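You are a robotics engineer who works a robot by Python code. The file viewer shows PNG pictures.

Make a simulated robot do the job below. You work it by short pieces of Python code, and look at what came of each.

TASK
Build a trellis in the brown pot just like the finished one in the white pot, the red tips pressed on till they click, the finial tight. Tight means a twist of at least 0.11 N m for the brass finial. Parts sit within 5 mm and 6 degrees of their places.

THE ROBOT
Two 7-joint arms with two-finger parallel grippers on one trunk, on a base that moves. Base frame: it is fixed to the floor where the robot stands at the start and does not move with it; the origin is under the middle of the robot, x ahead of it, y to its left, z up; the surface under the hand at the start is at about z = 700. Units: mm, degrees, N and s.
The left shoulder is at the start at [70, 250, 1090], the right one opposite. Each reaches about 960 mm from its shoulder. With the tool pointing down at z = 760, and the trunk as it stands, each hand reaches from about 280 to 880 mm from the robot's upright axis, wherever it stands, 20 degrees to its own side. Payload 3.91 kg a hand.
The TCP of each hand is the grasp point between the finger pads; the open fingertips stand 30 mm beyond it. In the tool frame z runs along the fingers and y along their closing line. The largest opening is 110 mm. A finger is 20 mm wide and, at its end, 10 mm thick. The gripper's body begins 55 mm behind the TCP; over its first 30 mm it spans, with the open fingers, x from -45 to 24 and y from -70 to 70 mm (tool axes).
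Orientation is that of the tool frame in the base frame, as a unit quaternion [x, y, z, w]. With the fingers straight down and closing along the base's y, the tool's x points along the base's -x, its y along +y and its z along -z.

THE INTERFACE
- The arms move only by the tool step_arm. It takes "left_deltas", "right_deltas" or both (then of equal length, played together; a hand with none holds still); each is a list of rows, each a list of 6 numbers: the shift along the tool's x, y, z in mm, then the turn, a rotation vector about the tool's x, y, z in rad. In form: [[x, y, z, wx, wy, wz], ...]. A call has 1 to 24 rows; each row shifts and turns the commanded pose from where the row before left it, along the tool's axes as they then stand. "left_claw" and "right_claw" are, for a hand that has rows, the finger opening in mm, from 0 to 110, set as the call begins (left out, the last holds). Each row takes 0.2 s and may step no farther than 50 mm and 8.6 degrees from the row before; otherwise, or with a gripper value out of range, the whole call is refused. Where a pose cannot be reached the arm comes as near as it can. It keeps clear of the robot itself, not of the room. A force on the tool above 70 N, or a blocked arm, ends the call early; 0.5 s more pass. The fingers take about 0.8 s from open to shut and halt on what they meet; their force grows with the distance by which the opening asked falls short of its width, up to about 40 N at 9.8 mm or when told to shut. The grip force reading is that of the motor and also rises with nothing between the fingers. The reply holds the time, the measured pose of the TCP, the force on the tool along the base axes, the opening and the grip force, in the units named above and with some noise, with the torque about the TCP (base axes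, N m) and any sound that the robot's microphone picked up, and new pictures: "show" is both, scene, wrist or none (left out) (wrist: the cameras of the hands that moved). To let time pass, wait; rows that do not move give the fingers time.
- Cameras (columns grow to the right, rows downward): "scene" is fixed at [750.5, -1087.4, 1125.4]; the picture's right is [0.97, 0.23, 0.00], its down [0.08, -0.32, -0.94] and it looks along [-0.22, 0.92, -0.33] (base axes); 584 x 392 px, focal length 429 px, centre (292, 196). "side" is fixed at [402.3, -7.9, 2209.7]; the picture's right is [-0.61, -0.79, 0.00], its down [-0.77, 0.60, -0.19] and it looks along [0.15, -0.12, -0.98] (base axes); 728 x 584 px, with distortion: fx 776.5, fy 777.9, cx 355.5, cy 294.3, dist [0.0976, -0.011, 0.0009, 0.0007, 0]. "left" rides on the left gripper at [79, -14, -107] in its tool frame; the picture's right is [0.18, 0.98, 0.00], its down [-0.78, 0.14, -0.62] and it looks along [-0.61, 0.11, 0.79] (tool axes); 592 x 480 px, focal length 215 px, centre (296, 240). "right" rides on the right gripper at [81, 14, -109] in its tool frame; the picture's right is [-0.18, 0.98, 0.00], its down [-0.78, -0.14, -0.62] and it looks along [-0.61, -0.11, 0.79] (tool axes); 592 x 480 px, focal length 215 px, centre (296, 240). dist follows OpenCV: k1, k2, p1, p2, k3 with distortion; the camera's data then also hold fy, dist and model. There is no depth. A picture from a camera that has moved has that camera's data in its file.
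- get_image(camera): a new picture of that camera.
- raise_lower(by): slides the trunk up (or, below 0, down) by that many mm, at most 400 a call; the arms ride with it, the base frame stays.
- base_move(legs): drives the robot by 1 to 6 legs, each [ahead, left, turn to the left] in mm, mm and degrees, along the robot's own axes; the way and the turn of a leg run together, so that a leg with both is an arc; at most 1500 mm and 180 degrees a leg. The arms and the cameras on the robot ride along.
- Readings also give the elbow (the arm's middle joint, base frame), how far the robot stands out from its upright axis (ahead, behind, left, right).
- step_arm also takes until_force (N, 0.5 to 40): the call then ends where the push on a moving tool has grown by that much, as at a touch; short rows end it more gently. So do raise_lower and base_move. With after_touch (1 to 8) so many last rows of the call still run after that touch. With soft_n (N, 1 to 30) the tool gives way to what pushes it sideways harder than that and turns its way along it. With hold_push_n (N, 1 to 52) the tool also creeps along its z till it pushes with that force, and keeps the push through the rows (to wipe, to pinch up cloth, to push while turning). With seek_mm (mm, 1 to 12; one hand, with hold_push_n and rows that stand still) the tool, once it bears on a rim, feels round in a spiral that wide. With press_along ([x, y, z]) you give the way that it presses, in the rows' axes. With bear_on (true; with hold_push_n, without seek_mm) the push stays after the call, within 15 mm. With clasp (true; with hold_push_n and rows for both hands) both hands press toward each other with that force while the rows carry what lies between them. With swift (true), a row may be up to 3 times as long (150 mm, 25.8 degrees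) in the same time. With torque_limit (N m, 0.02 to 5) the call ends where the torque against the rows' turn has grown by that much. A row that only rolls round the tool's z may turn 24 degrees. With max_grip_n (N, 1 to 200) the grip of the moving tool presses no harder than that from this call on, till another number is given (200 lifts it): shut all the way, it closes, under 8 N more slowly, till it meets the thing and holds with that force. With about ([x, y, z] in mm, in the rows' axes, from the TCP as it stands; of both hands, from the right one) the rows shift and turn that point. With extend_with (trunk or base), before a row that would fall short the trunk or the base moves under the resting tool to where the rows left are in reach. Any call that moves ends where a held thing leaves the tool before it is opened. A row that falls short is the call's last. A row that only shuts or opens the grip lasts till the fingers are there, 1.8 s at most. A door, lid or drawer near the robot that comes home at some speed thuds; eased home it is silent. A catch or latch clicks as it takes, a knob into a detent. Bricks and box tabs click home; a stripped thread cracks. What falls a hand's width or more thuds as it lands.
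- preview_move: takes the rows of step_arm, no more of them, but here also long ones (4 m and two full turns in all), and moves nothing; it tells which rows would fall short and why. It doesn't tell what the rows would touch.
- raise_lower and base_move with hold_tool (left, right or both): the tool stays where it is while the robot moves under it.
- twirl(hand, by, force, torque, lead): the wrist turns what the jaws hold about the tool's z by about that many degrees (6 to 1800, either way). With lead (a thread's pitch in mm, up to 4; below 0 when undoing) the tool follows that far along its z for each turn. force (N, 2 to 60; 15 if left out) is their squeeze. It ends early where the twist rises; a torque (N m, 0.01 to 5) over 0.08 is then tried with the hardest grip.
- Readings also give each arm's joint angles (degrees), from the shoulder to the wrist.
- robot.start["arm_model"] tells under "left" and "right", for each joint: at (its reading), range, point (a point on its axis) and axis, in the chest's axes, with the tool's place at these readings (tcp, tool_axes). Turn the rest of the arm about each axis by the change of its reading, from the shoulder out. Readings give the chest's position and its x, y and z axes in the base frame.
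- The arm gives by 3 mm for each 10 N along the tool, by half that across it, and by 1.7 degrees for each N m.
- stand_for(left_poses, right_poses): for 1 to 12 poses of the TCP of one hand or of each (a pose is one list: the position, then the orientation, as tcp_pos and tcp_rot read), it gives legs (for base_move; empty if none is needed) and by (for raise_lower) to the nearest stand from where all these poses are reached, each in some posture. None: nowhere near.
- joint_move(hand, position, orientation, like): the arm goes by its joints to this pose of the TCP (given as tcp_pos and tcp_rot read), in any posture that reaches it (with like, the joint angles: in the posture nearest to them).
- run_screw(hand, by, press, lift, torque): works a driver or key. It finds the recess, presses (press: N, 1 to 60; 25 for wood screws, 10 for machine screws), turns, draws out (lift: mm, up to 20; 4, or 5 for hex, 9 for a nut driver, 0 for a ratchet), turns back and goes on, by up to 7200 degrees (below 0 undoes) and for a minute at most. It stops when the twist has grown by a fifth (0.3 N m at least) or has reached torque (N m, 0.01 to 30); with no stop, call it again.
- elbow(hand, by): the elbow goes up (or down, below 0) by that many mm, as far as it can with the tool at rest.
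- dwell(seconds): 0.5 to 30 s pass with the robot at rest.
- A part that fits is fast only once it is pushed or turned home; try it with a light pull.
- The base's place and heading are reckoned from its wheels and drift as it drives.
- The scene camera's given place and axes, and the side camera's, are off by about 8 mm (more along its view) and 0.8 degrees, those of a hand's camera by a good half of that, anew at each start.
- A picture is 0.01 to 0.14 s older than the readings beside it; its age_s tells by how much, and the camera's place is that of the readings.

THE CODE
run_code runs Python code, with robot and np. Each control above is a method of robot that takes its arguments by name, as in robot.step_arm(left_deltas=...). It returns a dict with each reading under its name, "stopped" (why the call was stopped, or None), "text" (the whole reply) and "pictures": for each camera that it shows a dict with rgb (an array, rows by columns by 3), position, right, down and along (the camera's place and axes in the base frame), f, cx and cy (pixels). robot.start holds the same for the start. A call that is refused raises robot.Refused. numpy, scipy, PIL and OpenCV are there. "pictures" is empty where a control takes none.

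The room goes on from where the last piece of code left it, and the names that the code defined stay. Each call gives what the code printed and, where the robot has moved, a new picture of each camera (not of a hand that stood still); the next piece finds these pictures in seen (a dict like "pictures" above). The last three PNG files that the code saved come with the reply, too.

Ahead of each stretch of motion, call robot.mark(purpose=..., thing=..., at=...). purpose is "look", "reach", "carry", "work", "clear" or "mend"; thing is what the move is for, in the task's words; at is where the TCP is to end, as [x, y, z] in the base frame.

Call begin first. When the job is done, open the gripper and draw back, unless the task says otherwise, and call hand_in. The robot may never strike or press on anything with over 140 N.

Request:
begin()

```text
The code runs in /workdir/runs/start0.
t: 0.0
left_tcp_pos: [423.4, 26.9, 1071.1]
left_tcp_rot: [-0.001, 1.0, 0.001, 0.0]
left_contact_force: [0.4, -0.1, -0.1]
left_wrist_torque: [0.03, 0.0, 0.02]
left_grip_width: 110.3
left_grasp_force: 0.0
left_joint angles: [90.5, 18.3, -62.1, 114.8, 102.8, -115.0, 99.5]
left_elbow: [455.2, 357.8, 1106.1]
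right_tcp_pos: [435.3, -379.5, 1059.4]
right_tcp_rot: [0.0, 1.0, -0.001, -0.001]
right_contact_force: [-0.2, -0.6, -0.6]
right_wrist_torque: [0.0, 0.05, -0.02]
right_grip_width: 109.8
right_grasp_force: 0.0
right_joint angles: [85.5, 72.2, -56.9, 120.6, -75.8, 115.2, -128.7]
right_elbow: [208.1, -624.9, 1090.8]
trunk travel left (down, up): [-525.0, 415.0]
robot x, y, heading: [-0.1, -1.4, -0.0]
stands out: [525.0, 290.0, 433.0, 708.0]
chest position: [4.0, -1.4, 1089.1]
chest axes: [[1.0, 0.0, -0.0034], [0.0, 1.0, 0.0014], [0.0034, -0.0014, 1.0]]
at 0 s; pictures: scene, right, left, side
```

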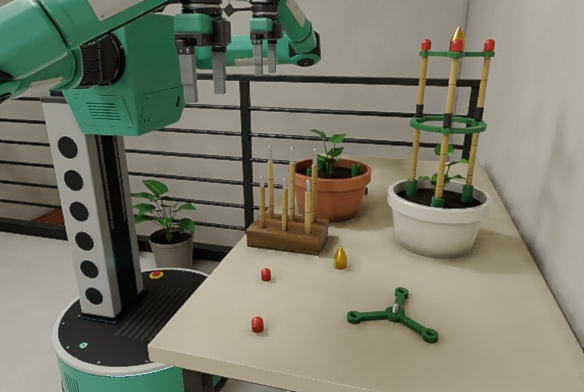

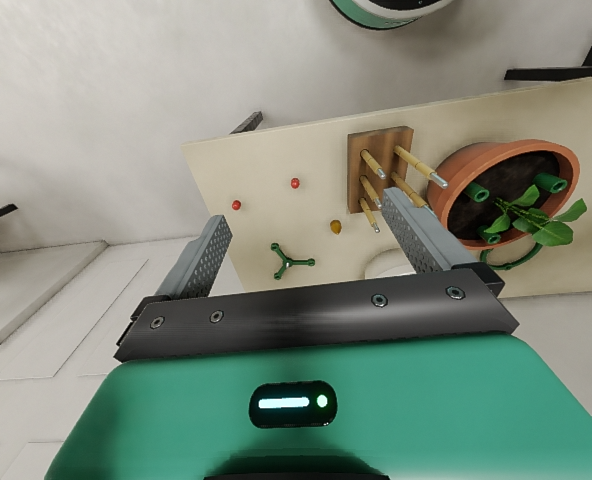

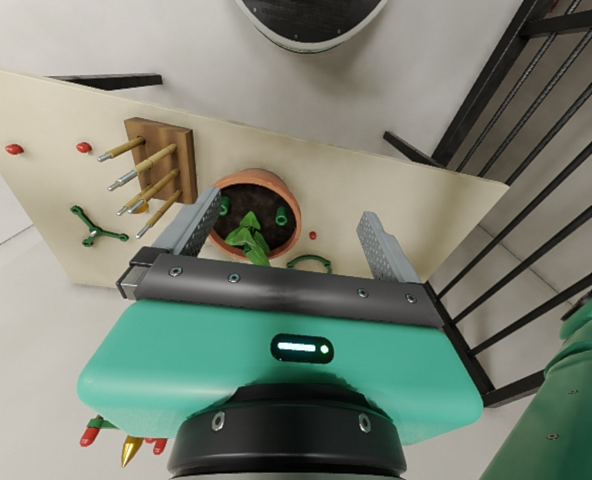

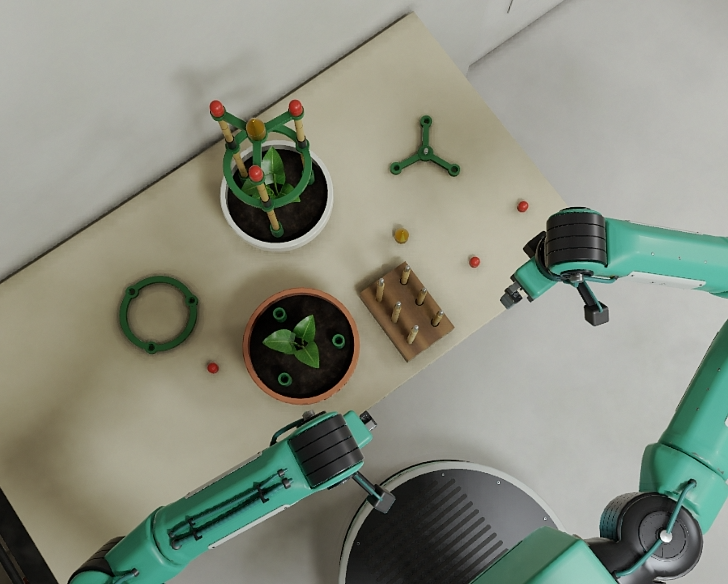

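```python
import numpy as np, cv2, os
from PIL import Image
print(robot.start.keys())
P=robot.start['pictures']
for k,v in P.items():
    print(k,{a:(b if a!='rgb' else b.shape) for a,b in v.items()})
print(robot.start['arm_model'])
def crop(rgb,x0,y0,x1,y1,s,name):
    im=Image.fromarray(rgb[y0:y1,x0:x1]).resize(((x1-x0)*s,(y1-y0)*s),Image.BICUBIC); im.save(name); return name
crop(P['scene']['rgb'],370,10,520,270,5,'a.png')
crop(P['scene']['rgb'],230,110,450,350,5,'b.png')
crop(P['side']['rgb'],100,80,500,420,3,'c.png')
print(os.getcwd())
```

```text
dict_keys(['stopped', 'text', 't', 'left_tcp_pos', 'left_tcp_rot', 'left_contact_force', 'left_wrist_torque', 'left_grip_width', 'left_grasp_force', 'left_joint angles', 'left_elbow', 'right_tcp_pos', 'right_tcp_rot', 'right_contact_force', 'right_wrist_torque', 'right_grip_width', 'right_grasp_force', 'right_joint angles', 'right_elbow', 'trunk travel left (down, up)', 'robot x, y, heading', 'stands out', 'chest position', 'chest axes', 'pictures', 'arm_model'])
scene {'position': array([  750.5, -1087.4,  1125.4]), 'right': array([0.9736, 0.2282, 0.    ]), 'down': array([ 0.0757, -0.3232, -0.9433]), 'along': array([-0.2152,  0.9184, -0.3319]), 'f': 428.7, 'cx': 292.0, 'cy': 196.0, 'age_s': 0.109, 'rgb': (392, 584, 3)}
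right {'position': array([ 355.7, -365.1, 1170.3]), 'right': array([1.766e-01, 9.843e-01, 4.000e-04]), 'down': array([ 0.7766, -0.1396,  0.6144]), 'along': array([ 0.6048, -0.1082, -0.789 ]), 'f': 214.6, 'cx': 296.0, 'cy': 240.0, 'age_s': 0.022, 'rgb': (480, 592, 3)}
left {'position': array([ 345.1,   10. , 1177.6]), 'right': array([-1.798e-01,  9.837e-01,  5.000e-04]), 'down': array([0.7748, 0.1413, 0.6161]), 'along': array([ 0.606 ,  0.1111, -0.7877]), 'f': 214.6, 'cx': 296.0, 'cy': 240.0, 'age_s': 0.025, 'rgb': (480, 592, 3)}
side {'position': array([ 402.3,   -7.9, 2209.7]), 'right': array([-0.6135, -0.7897,  0.    ]), 'down': array([-0.7749,  0.602 , -0.1925]), 'along': array([ 0.152 , -0.1181, -0.9813]), 'f': 776.5, 'cx': 355.5, 'cy': 294.3, 'fy': 777.9, 'dist': array([ 0.0976, -0.011 ,  0.0009,  0.0007,  0.    ]), 'model': 'radial', 'age_s': 0.078, 'rgb': (584, 728, 3)}
{'left': {'at': [90.49, 18.27, -62.12, 114.83, 102.85, -115.04, 99.55], 'range': [[-66.0, 170.0], [-23.0, 147.0], [-147.0, 147.0], [2.0, 144.0], [-164.0, 164.0], [-115.0, 115.0], [-172.0, 172.0]], 'point': [[66.3, 175.9, 0.3], [66.3, 251.5, 0.2], [180.2, 289.1, 1.5], [451.5, 360.1, 14.0], [453.0, 253.0, 68.4], [414.7, 28.4, 175.0], [415.1, 28.3, 120.0]], 'axis': [[0.0, -1.0, 0.0014], [-0.012, 0.0014, 0.9999], [-0.9495, -0.3135, -0.011], [0.1572, -0.4452, -0.8815], [0.1523, 0.8929, -0.4238], [-0.9863, 0.1649, -0.0069], [-0.0067, 0.0017, 1.0]], 'slides': [False, False, False, False, False, False, False], 'tcp': [416.0, 28.1, -15.0], 'tool_axes': [[-1.0, -0.0009, -0.0067], [-0.0009, 1.0, -0.0017], [0.0067, -0.0017, -1.0]]}, 'right': {'at': [85.47, 72.16, -56.89, 120.65, -75.77, 115.19, -128.74], 'range': [[-66.0, 170.0], [-23.0, 147.0], [-147.0, 147.0], [2.0, 144.0], [-164.0, 164.0], [-115.0, 115.0],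 [-172.0, 172.0]], 'point': [[66.3, -172.9, 0.8], [66.3, -248.5, 0.9], [102.9, -362.8, -1.7], [205.2, -624.2, 1.8], [285.7, -554.3, 57.0], [427.6, -376.5, 164.6], [427.9, -376.6, 109.6]], 'axis': [[0.0, -1.0, 0.0014], [-0.0756, -0.0014, -0.9971], [0.3054, -0.952, -0.0219], [-0.4552, -0.1661, 0.8748], [0.5639, 0.7066, 0.4276], [-0.7799, 0.6259, -0.0058], [0.0059, -0.002, -1.0]], 'slides': [False, False, False, False, False, False, False], 'tcp': [428.7, -376.9, -25.4], 'tool_axes': [[-1.0, 0.0001, -0.0059], [0.0001, 1.0, -0.002], [0.0059, -0.002, -1.0]]}}
/workdir/runs/start0
at 0 s; pictures: a.png, b.png, c.png
```

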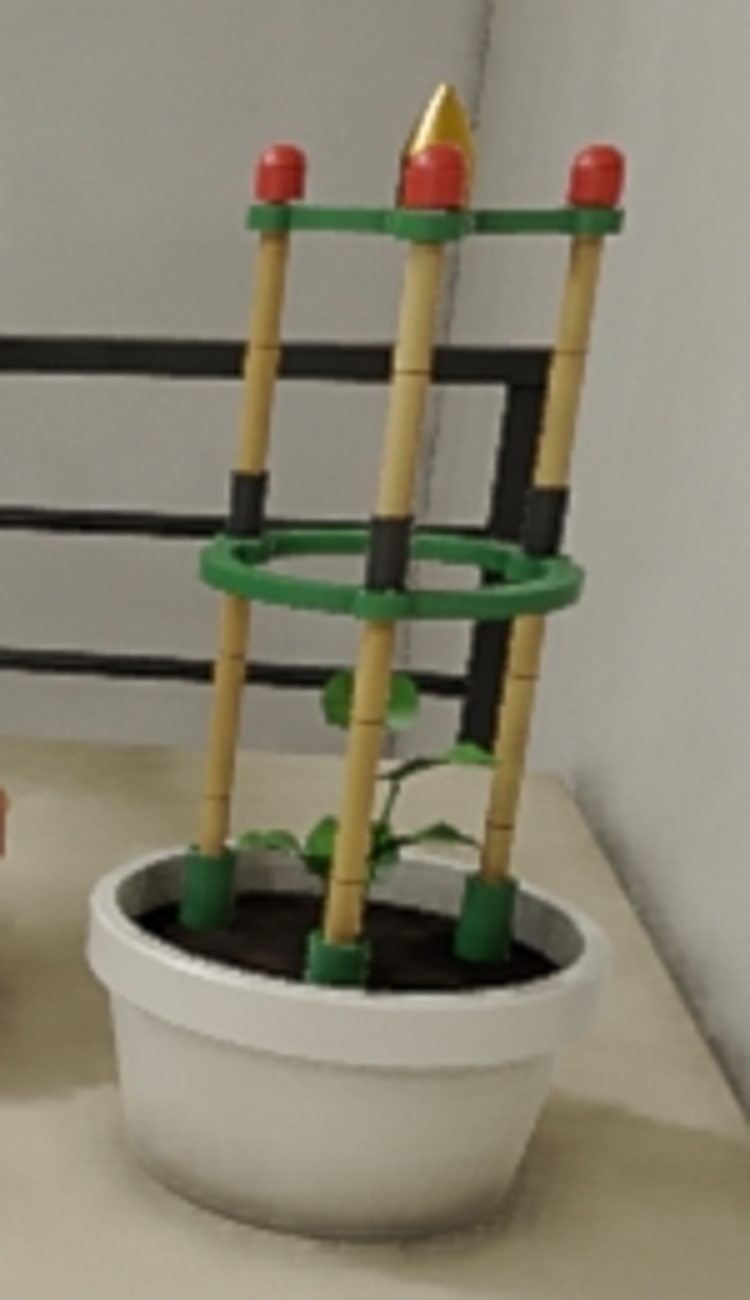

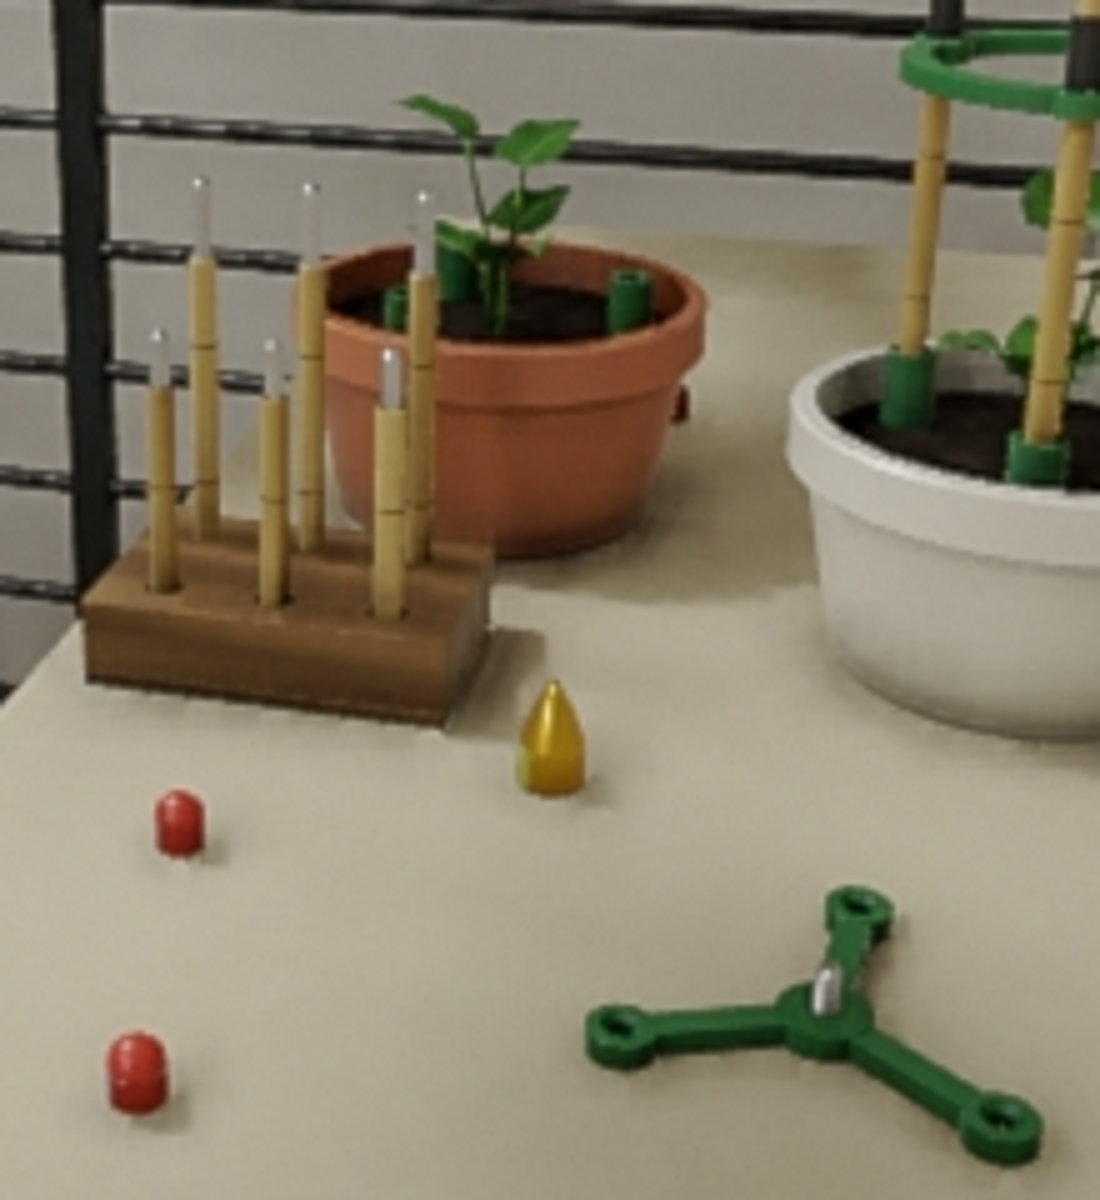

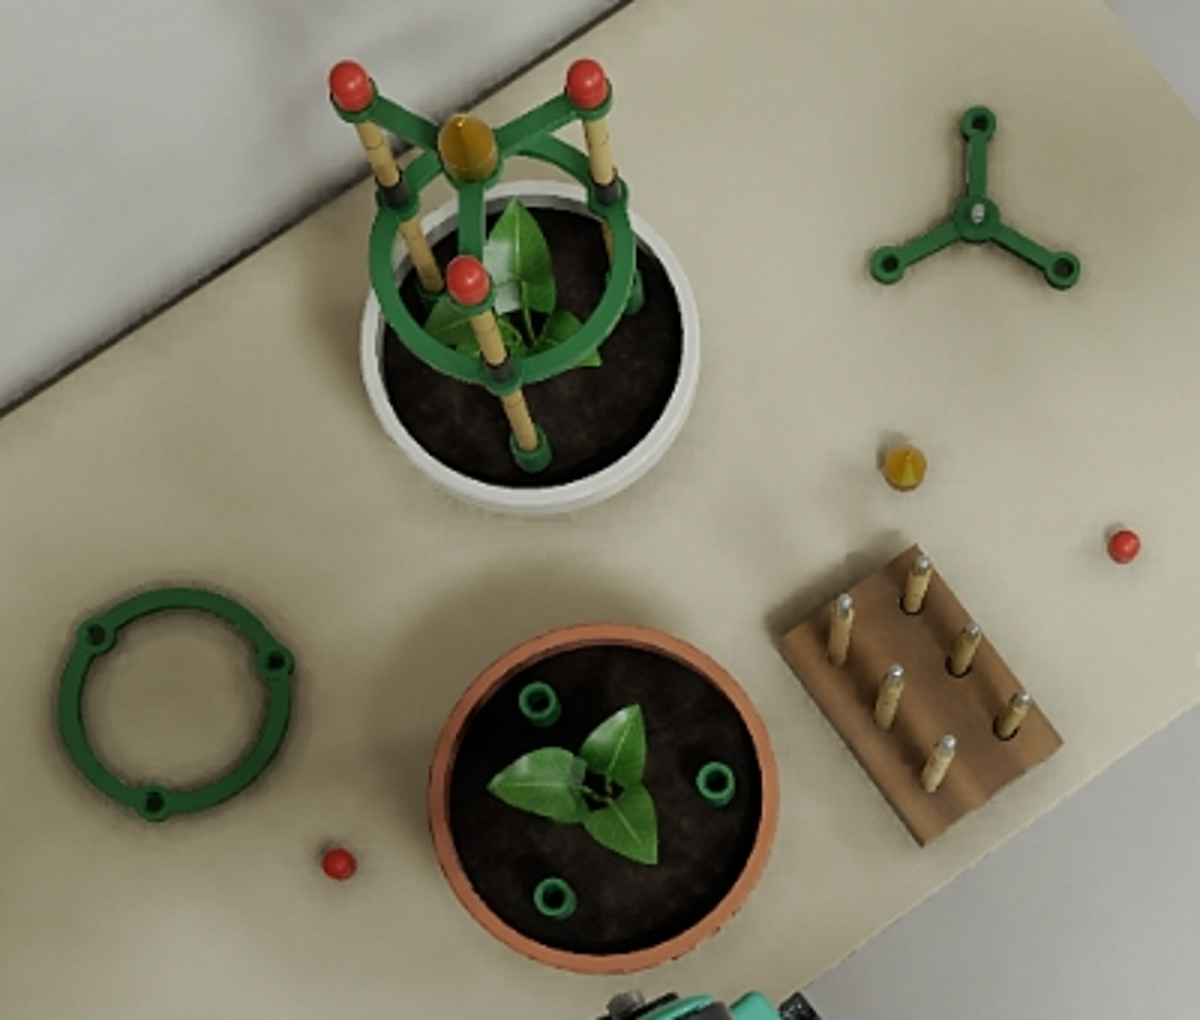

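```python
def avg(cam,n=6):
    ims=[]
    for i in range(n):
        r=robot.get_image(camera=cam)
        p=r['pictures'][cam] if 'pictures' in r else r
        ims.append(p['rgb'].astype(np.float32))
    q=dict(p); q['rgb']=np.clip(np.mean(ims,0),0,255).round().astype(np.uint8); return q
r=robot.get_image(camera='side'); print(r.keys()); print(r['text'])
S0={c:avg(c) for c in ['scene','side','left','right']}
from PIL import ImageDraw
def zoom(p,x0,y0,x1,y1,s,name,grid=10,pts=None,gamma=1.0):
    rgb=p['rgb'] if isinstance(p,dict) else p
    x0=max(0,int(x0));y0=max(0,int(y0));x1=min(rgb.shape[1],int(x1));y1=min(rgb.shape[0],int(y1))
    a=rgb[y0:y1,x0:x1]
    if gamma!=1: a=(255*(a/255.)**gamma).astype(np.uint8)
    im=Image.fromarray(a).resize(((x1-x0)*s,(y1-y0)*s),Image.BICUBIC)
    d=ImageDraw.Draw(im)
    if grid:
        for x in range((x0//grid+1)*grid,x1,grid):
            X=(x-x0+0.5)*s; d.line([X,0,X,8],fill=(0,0,255)); d.text((X+2,8),str(x),fill=(0,0,255))
        for y in range((y0//grid+1)*grid,y1,grid):
            Y=(y-y0+0.5)*s; d.line([0,Y,8,Y],fill=(0,0,255)); d.text((10,Y-4),str(y),fill=(0,0,255))
    if pts is not None:
        for u,v in pts:
            X=(u-x0+0.5)*s;Y=(v-y0+0.5)*s
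            d.line([X-3,Y,X+3,Y],fill=(0,255,255)); d.line([X,Y-3,X,Y+3],fill=(0,255,255))
    if name: im.save(name)
    return im
zoom(S0['right'],210,110,592,310,4,'a.png',20)
zoom(S0['left'],0,100,350,300,4,'b.png',20)
zoom(S0['side'],350,240,470,370,9,'c.png',10)
```

```text
dict_keys(['stopped', 'text', 'taken', 'pictures'])
taken
at 0 s; pictures: a.png, b.png, c.png
```

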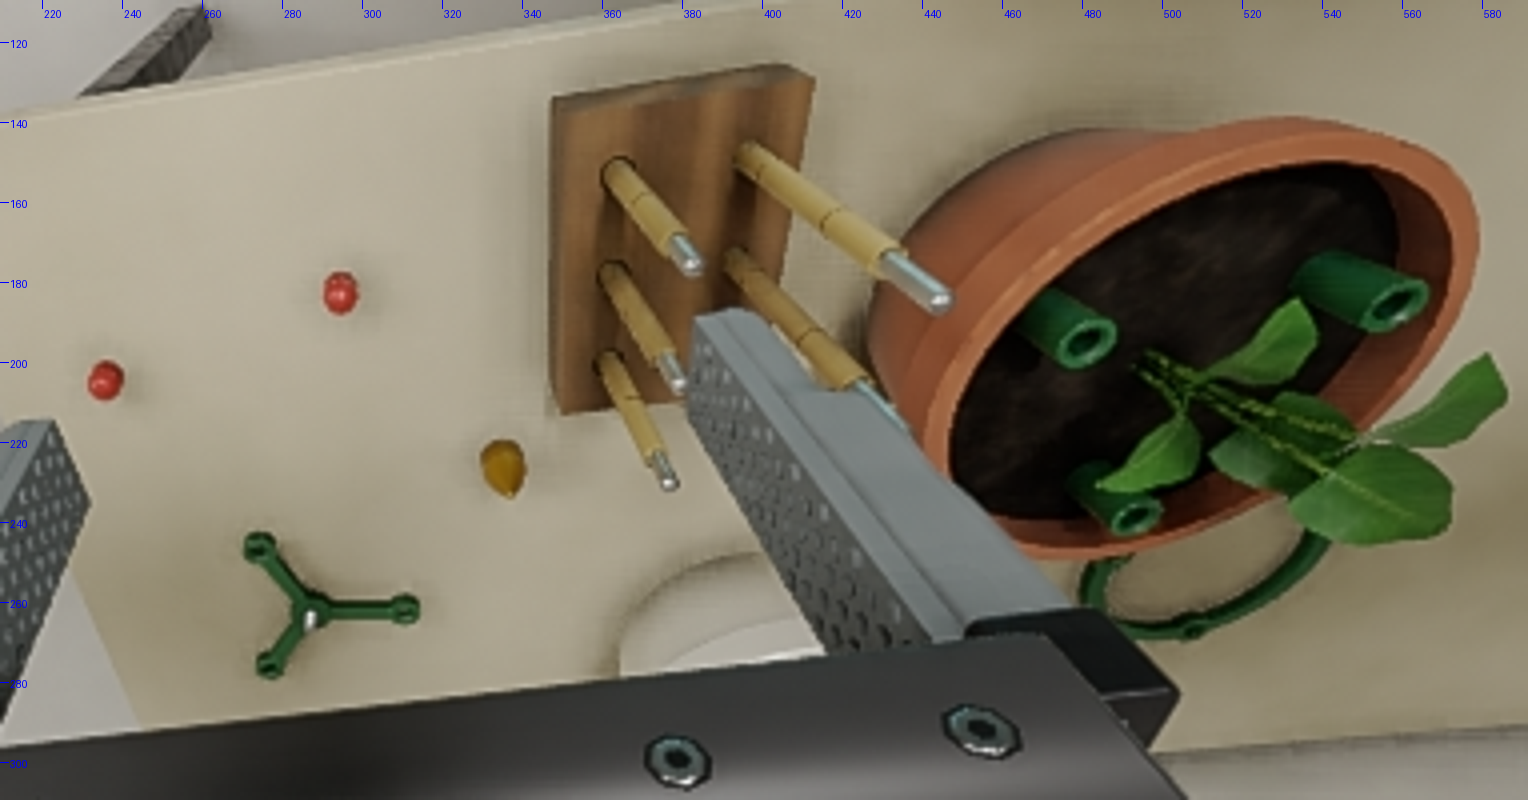

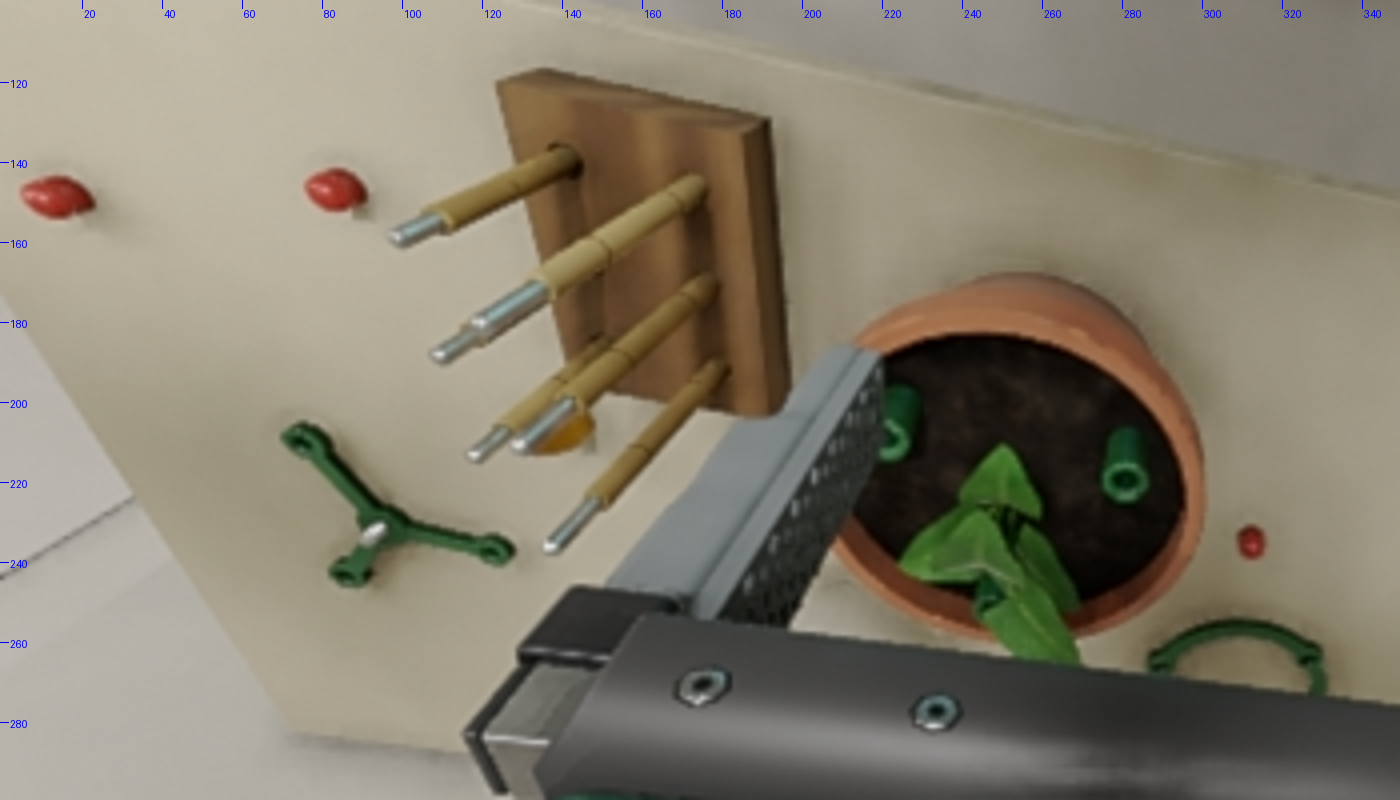

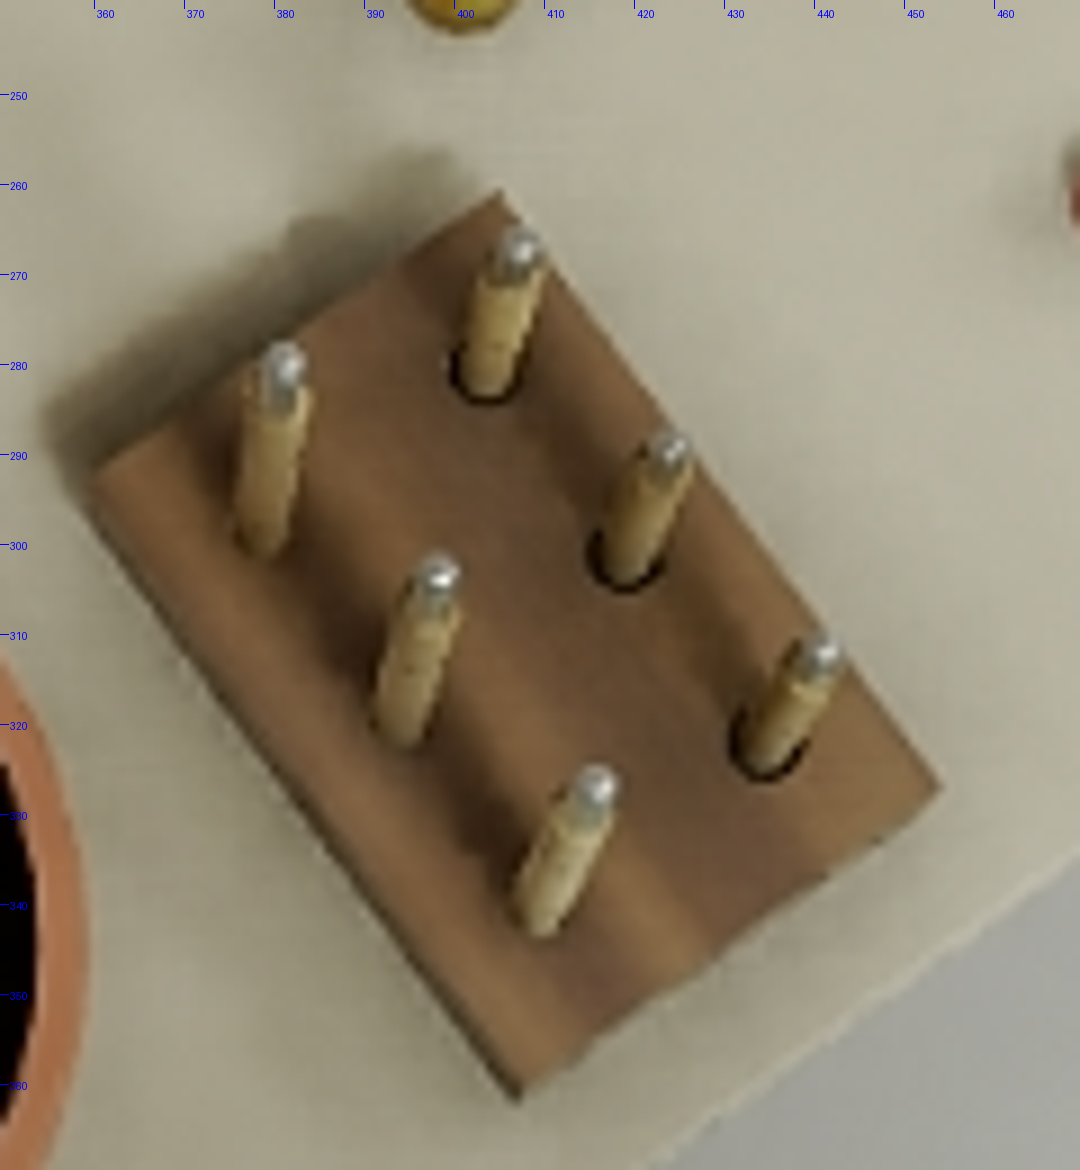

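```python
zoom(S0['scene'],240,120,380,280,8,'a.png',10)
zoom(S0['side'],110,265,365,410,6,'b.png',10,gamma=0.8)
zoom(S0['side'],380,105,540,280,7,'c.png',10)
```

```text
at 0 s; pictures: a.png, b.png, c.png
```

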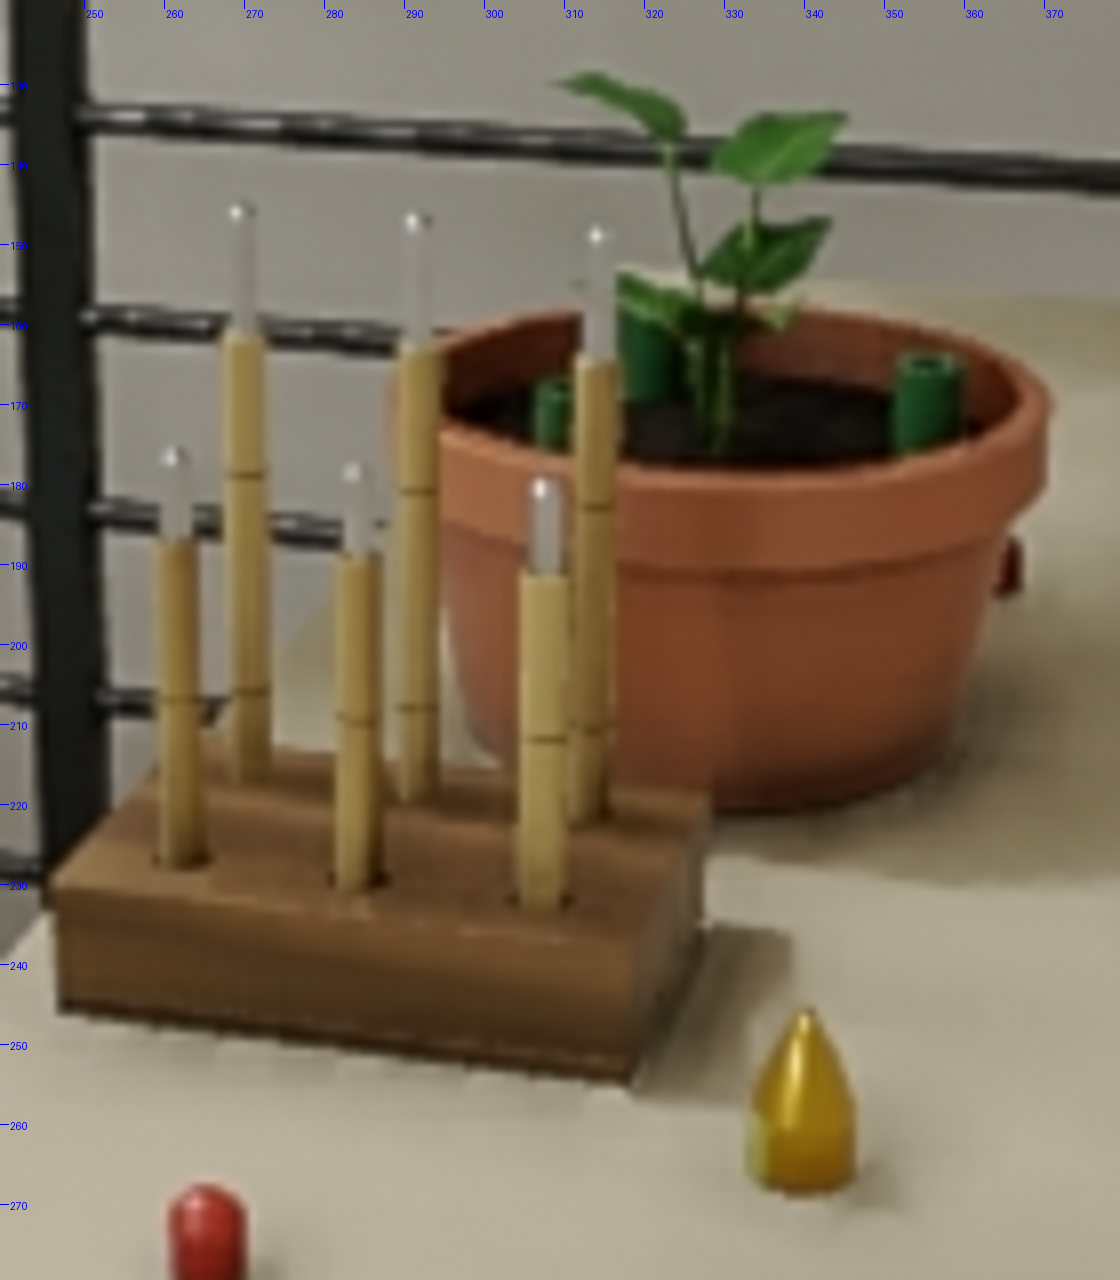

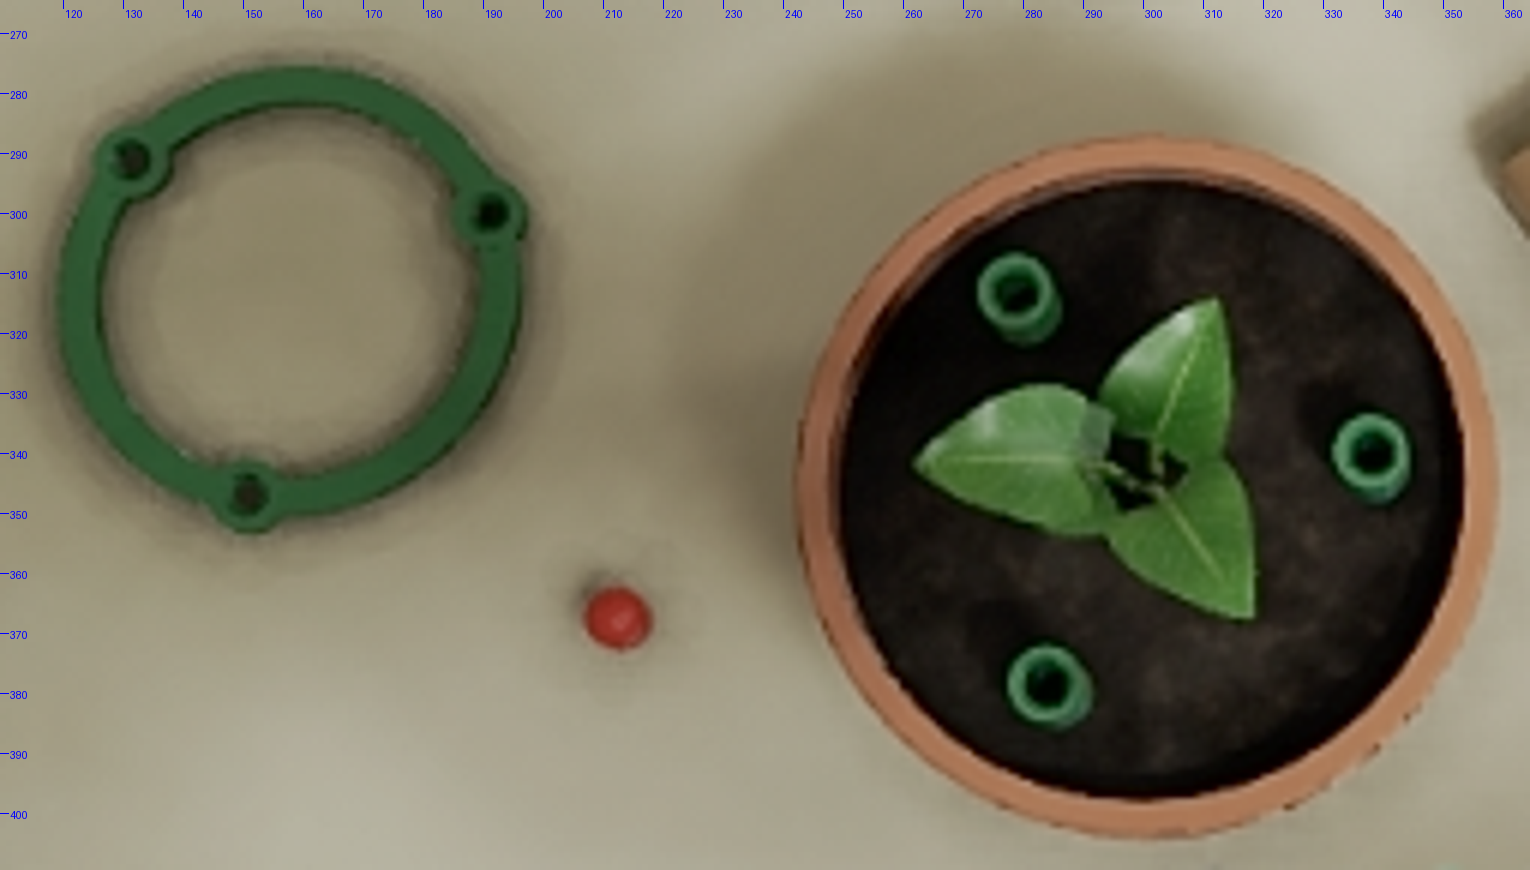

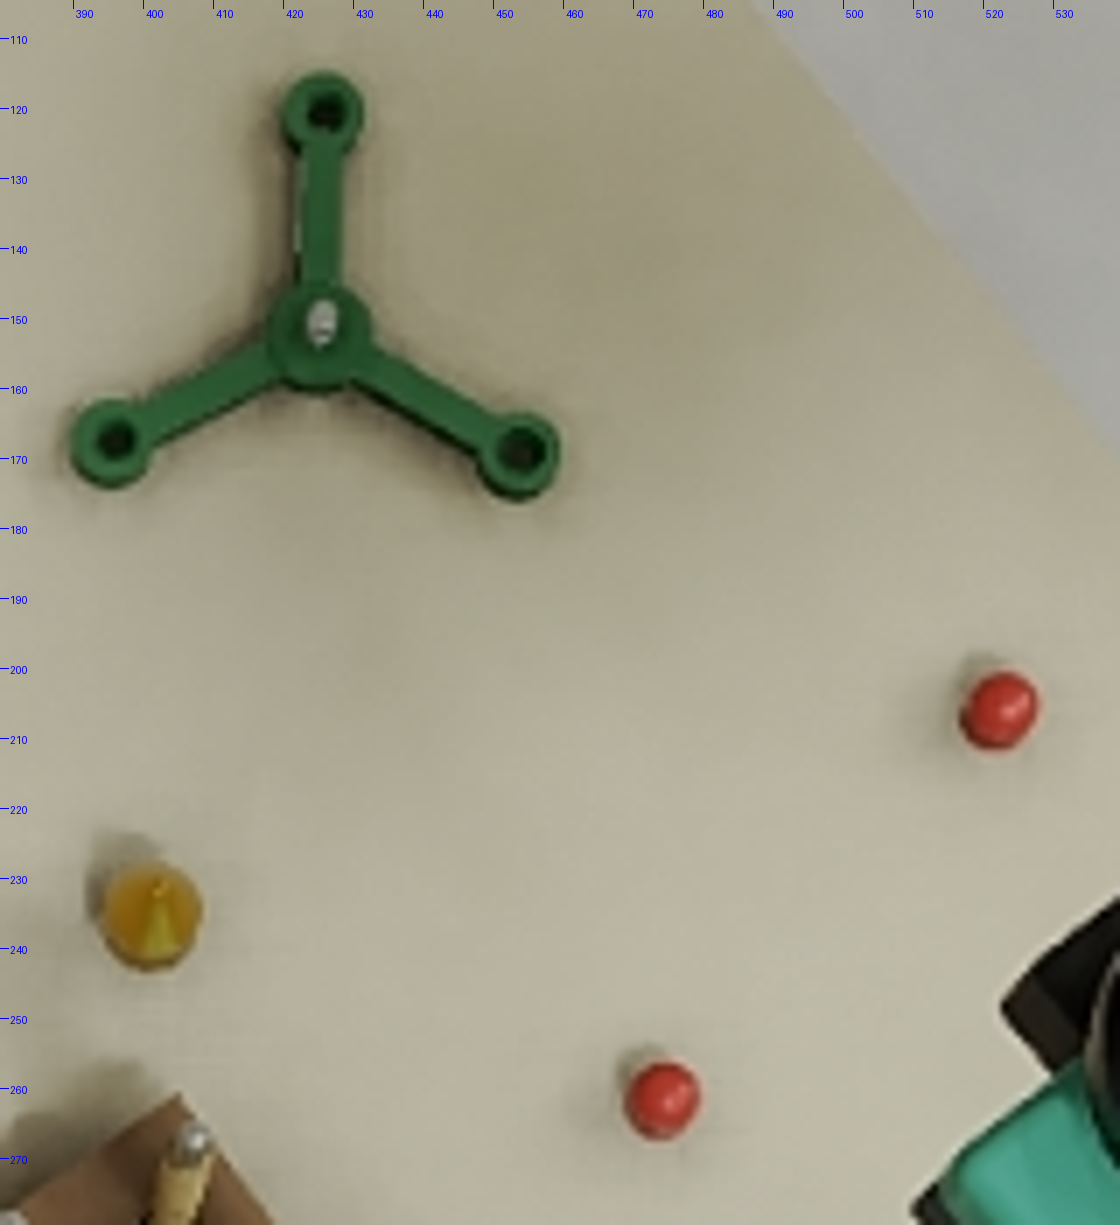

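```python
zoom(S0['scene'],240,255,450,350,7,'a.png',10)
zoom(S0['side'],200,90,345,255,7,'b.png',10,gamma=0.8)
zoom(S0['scene'],395,20,505,215,7,'c.png',10)
```

```text
at 0 s; pictures: a.png, b.png, c.png
```

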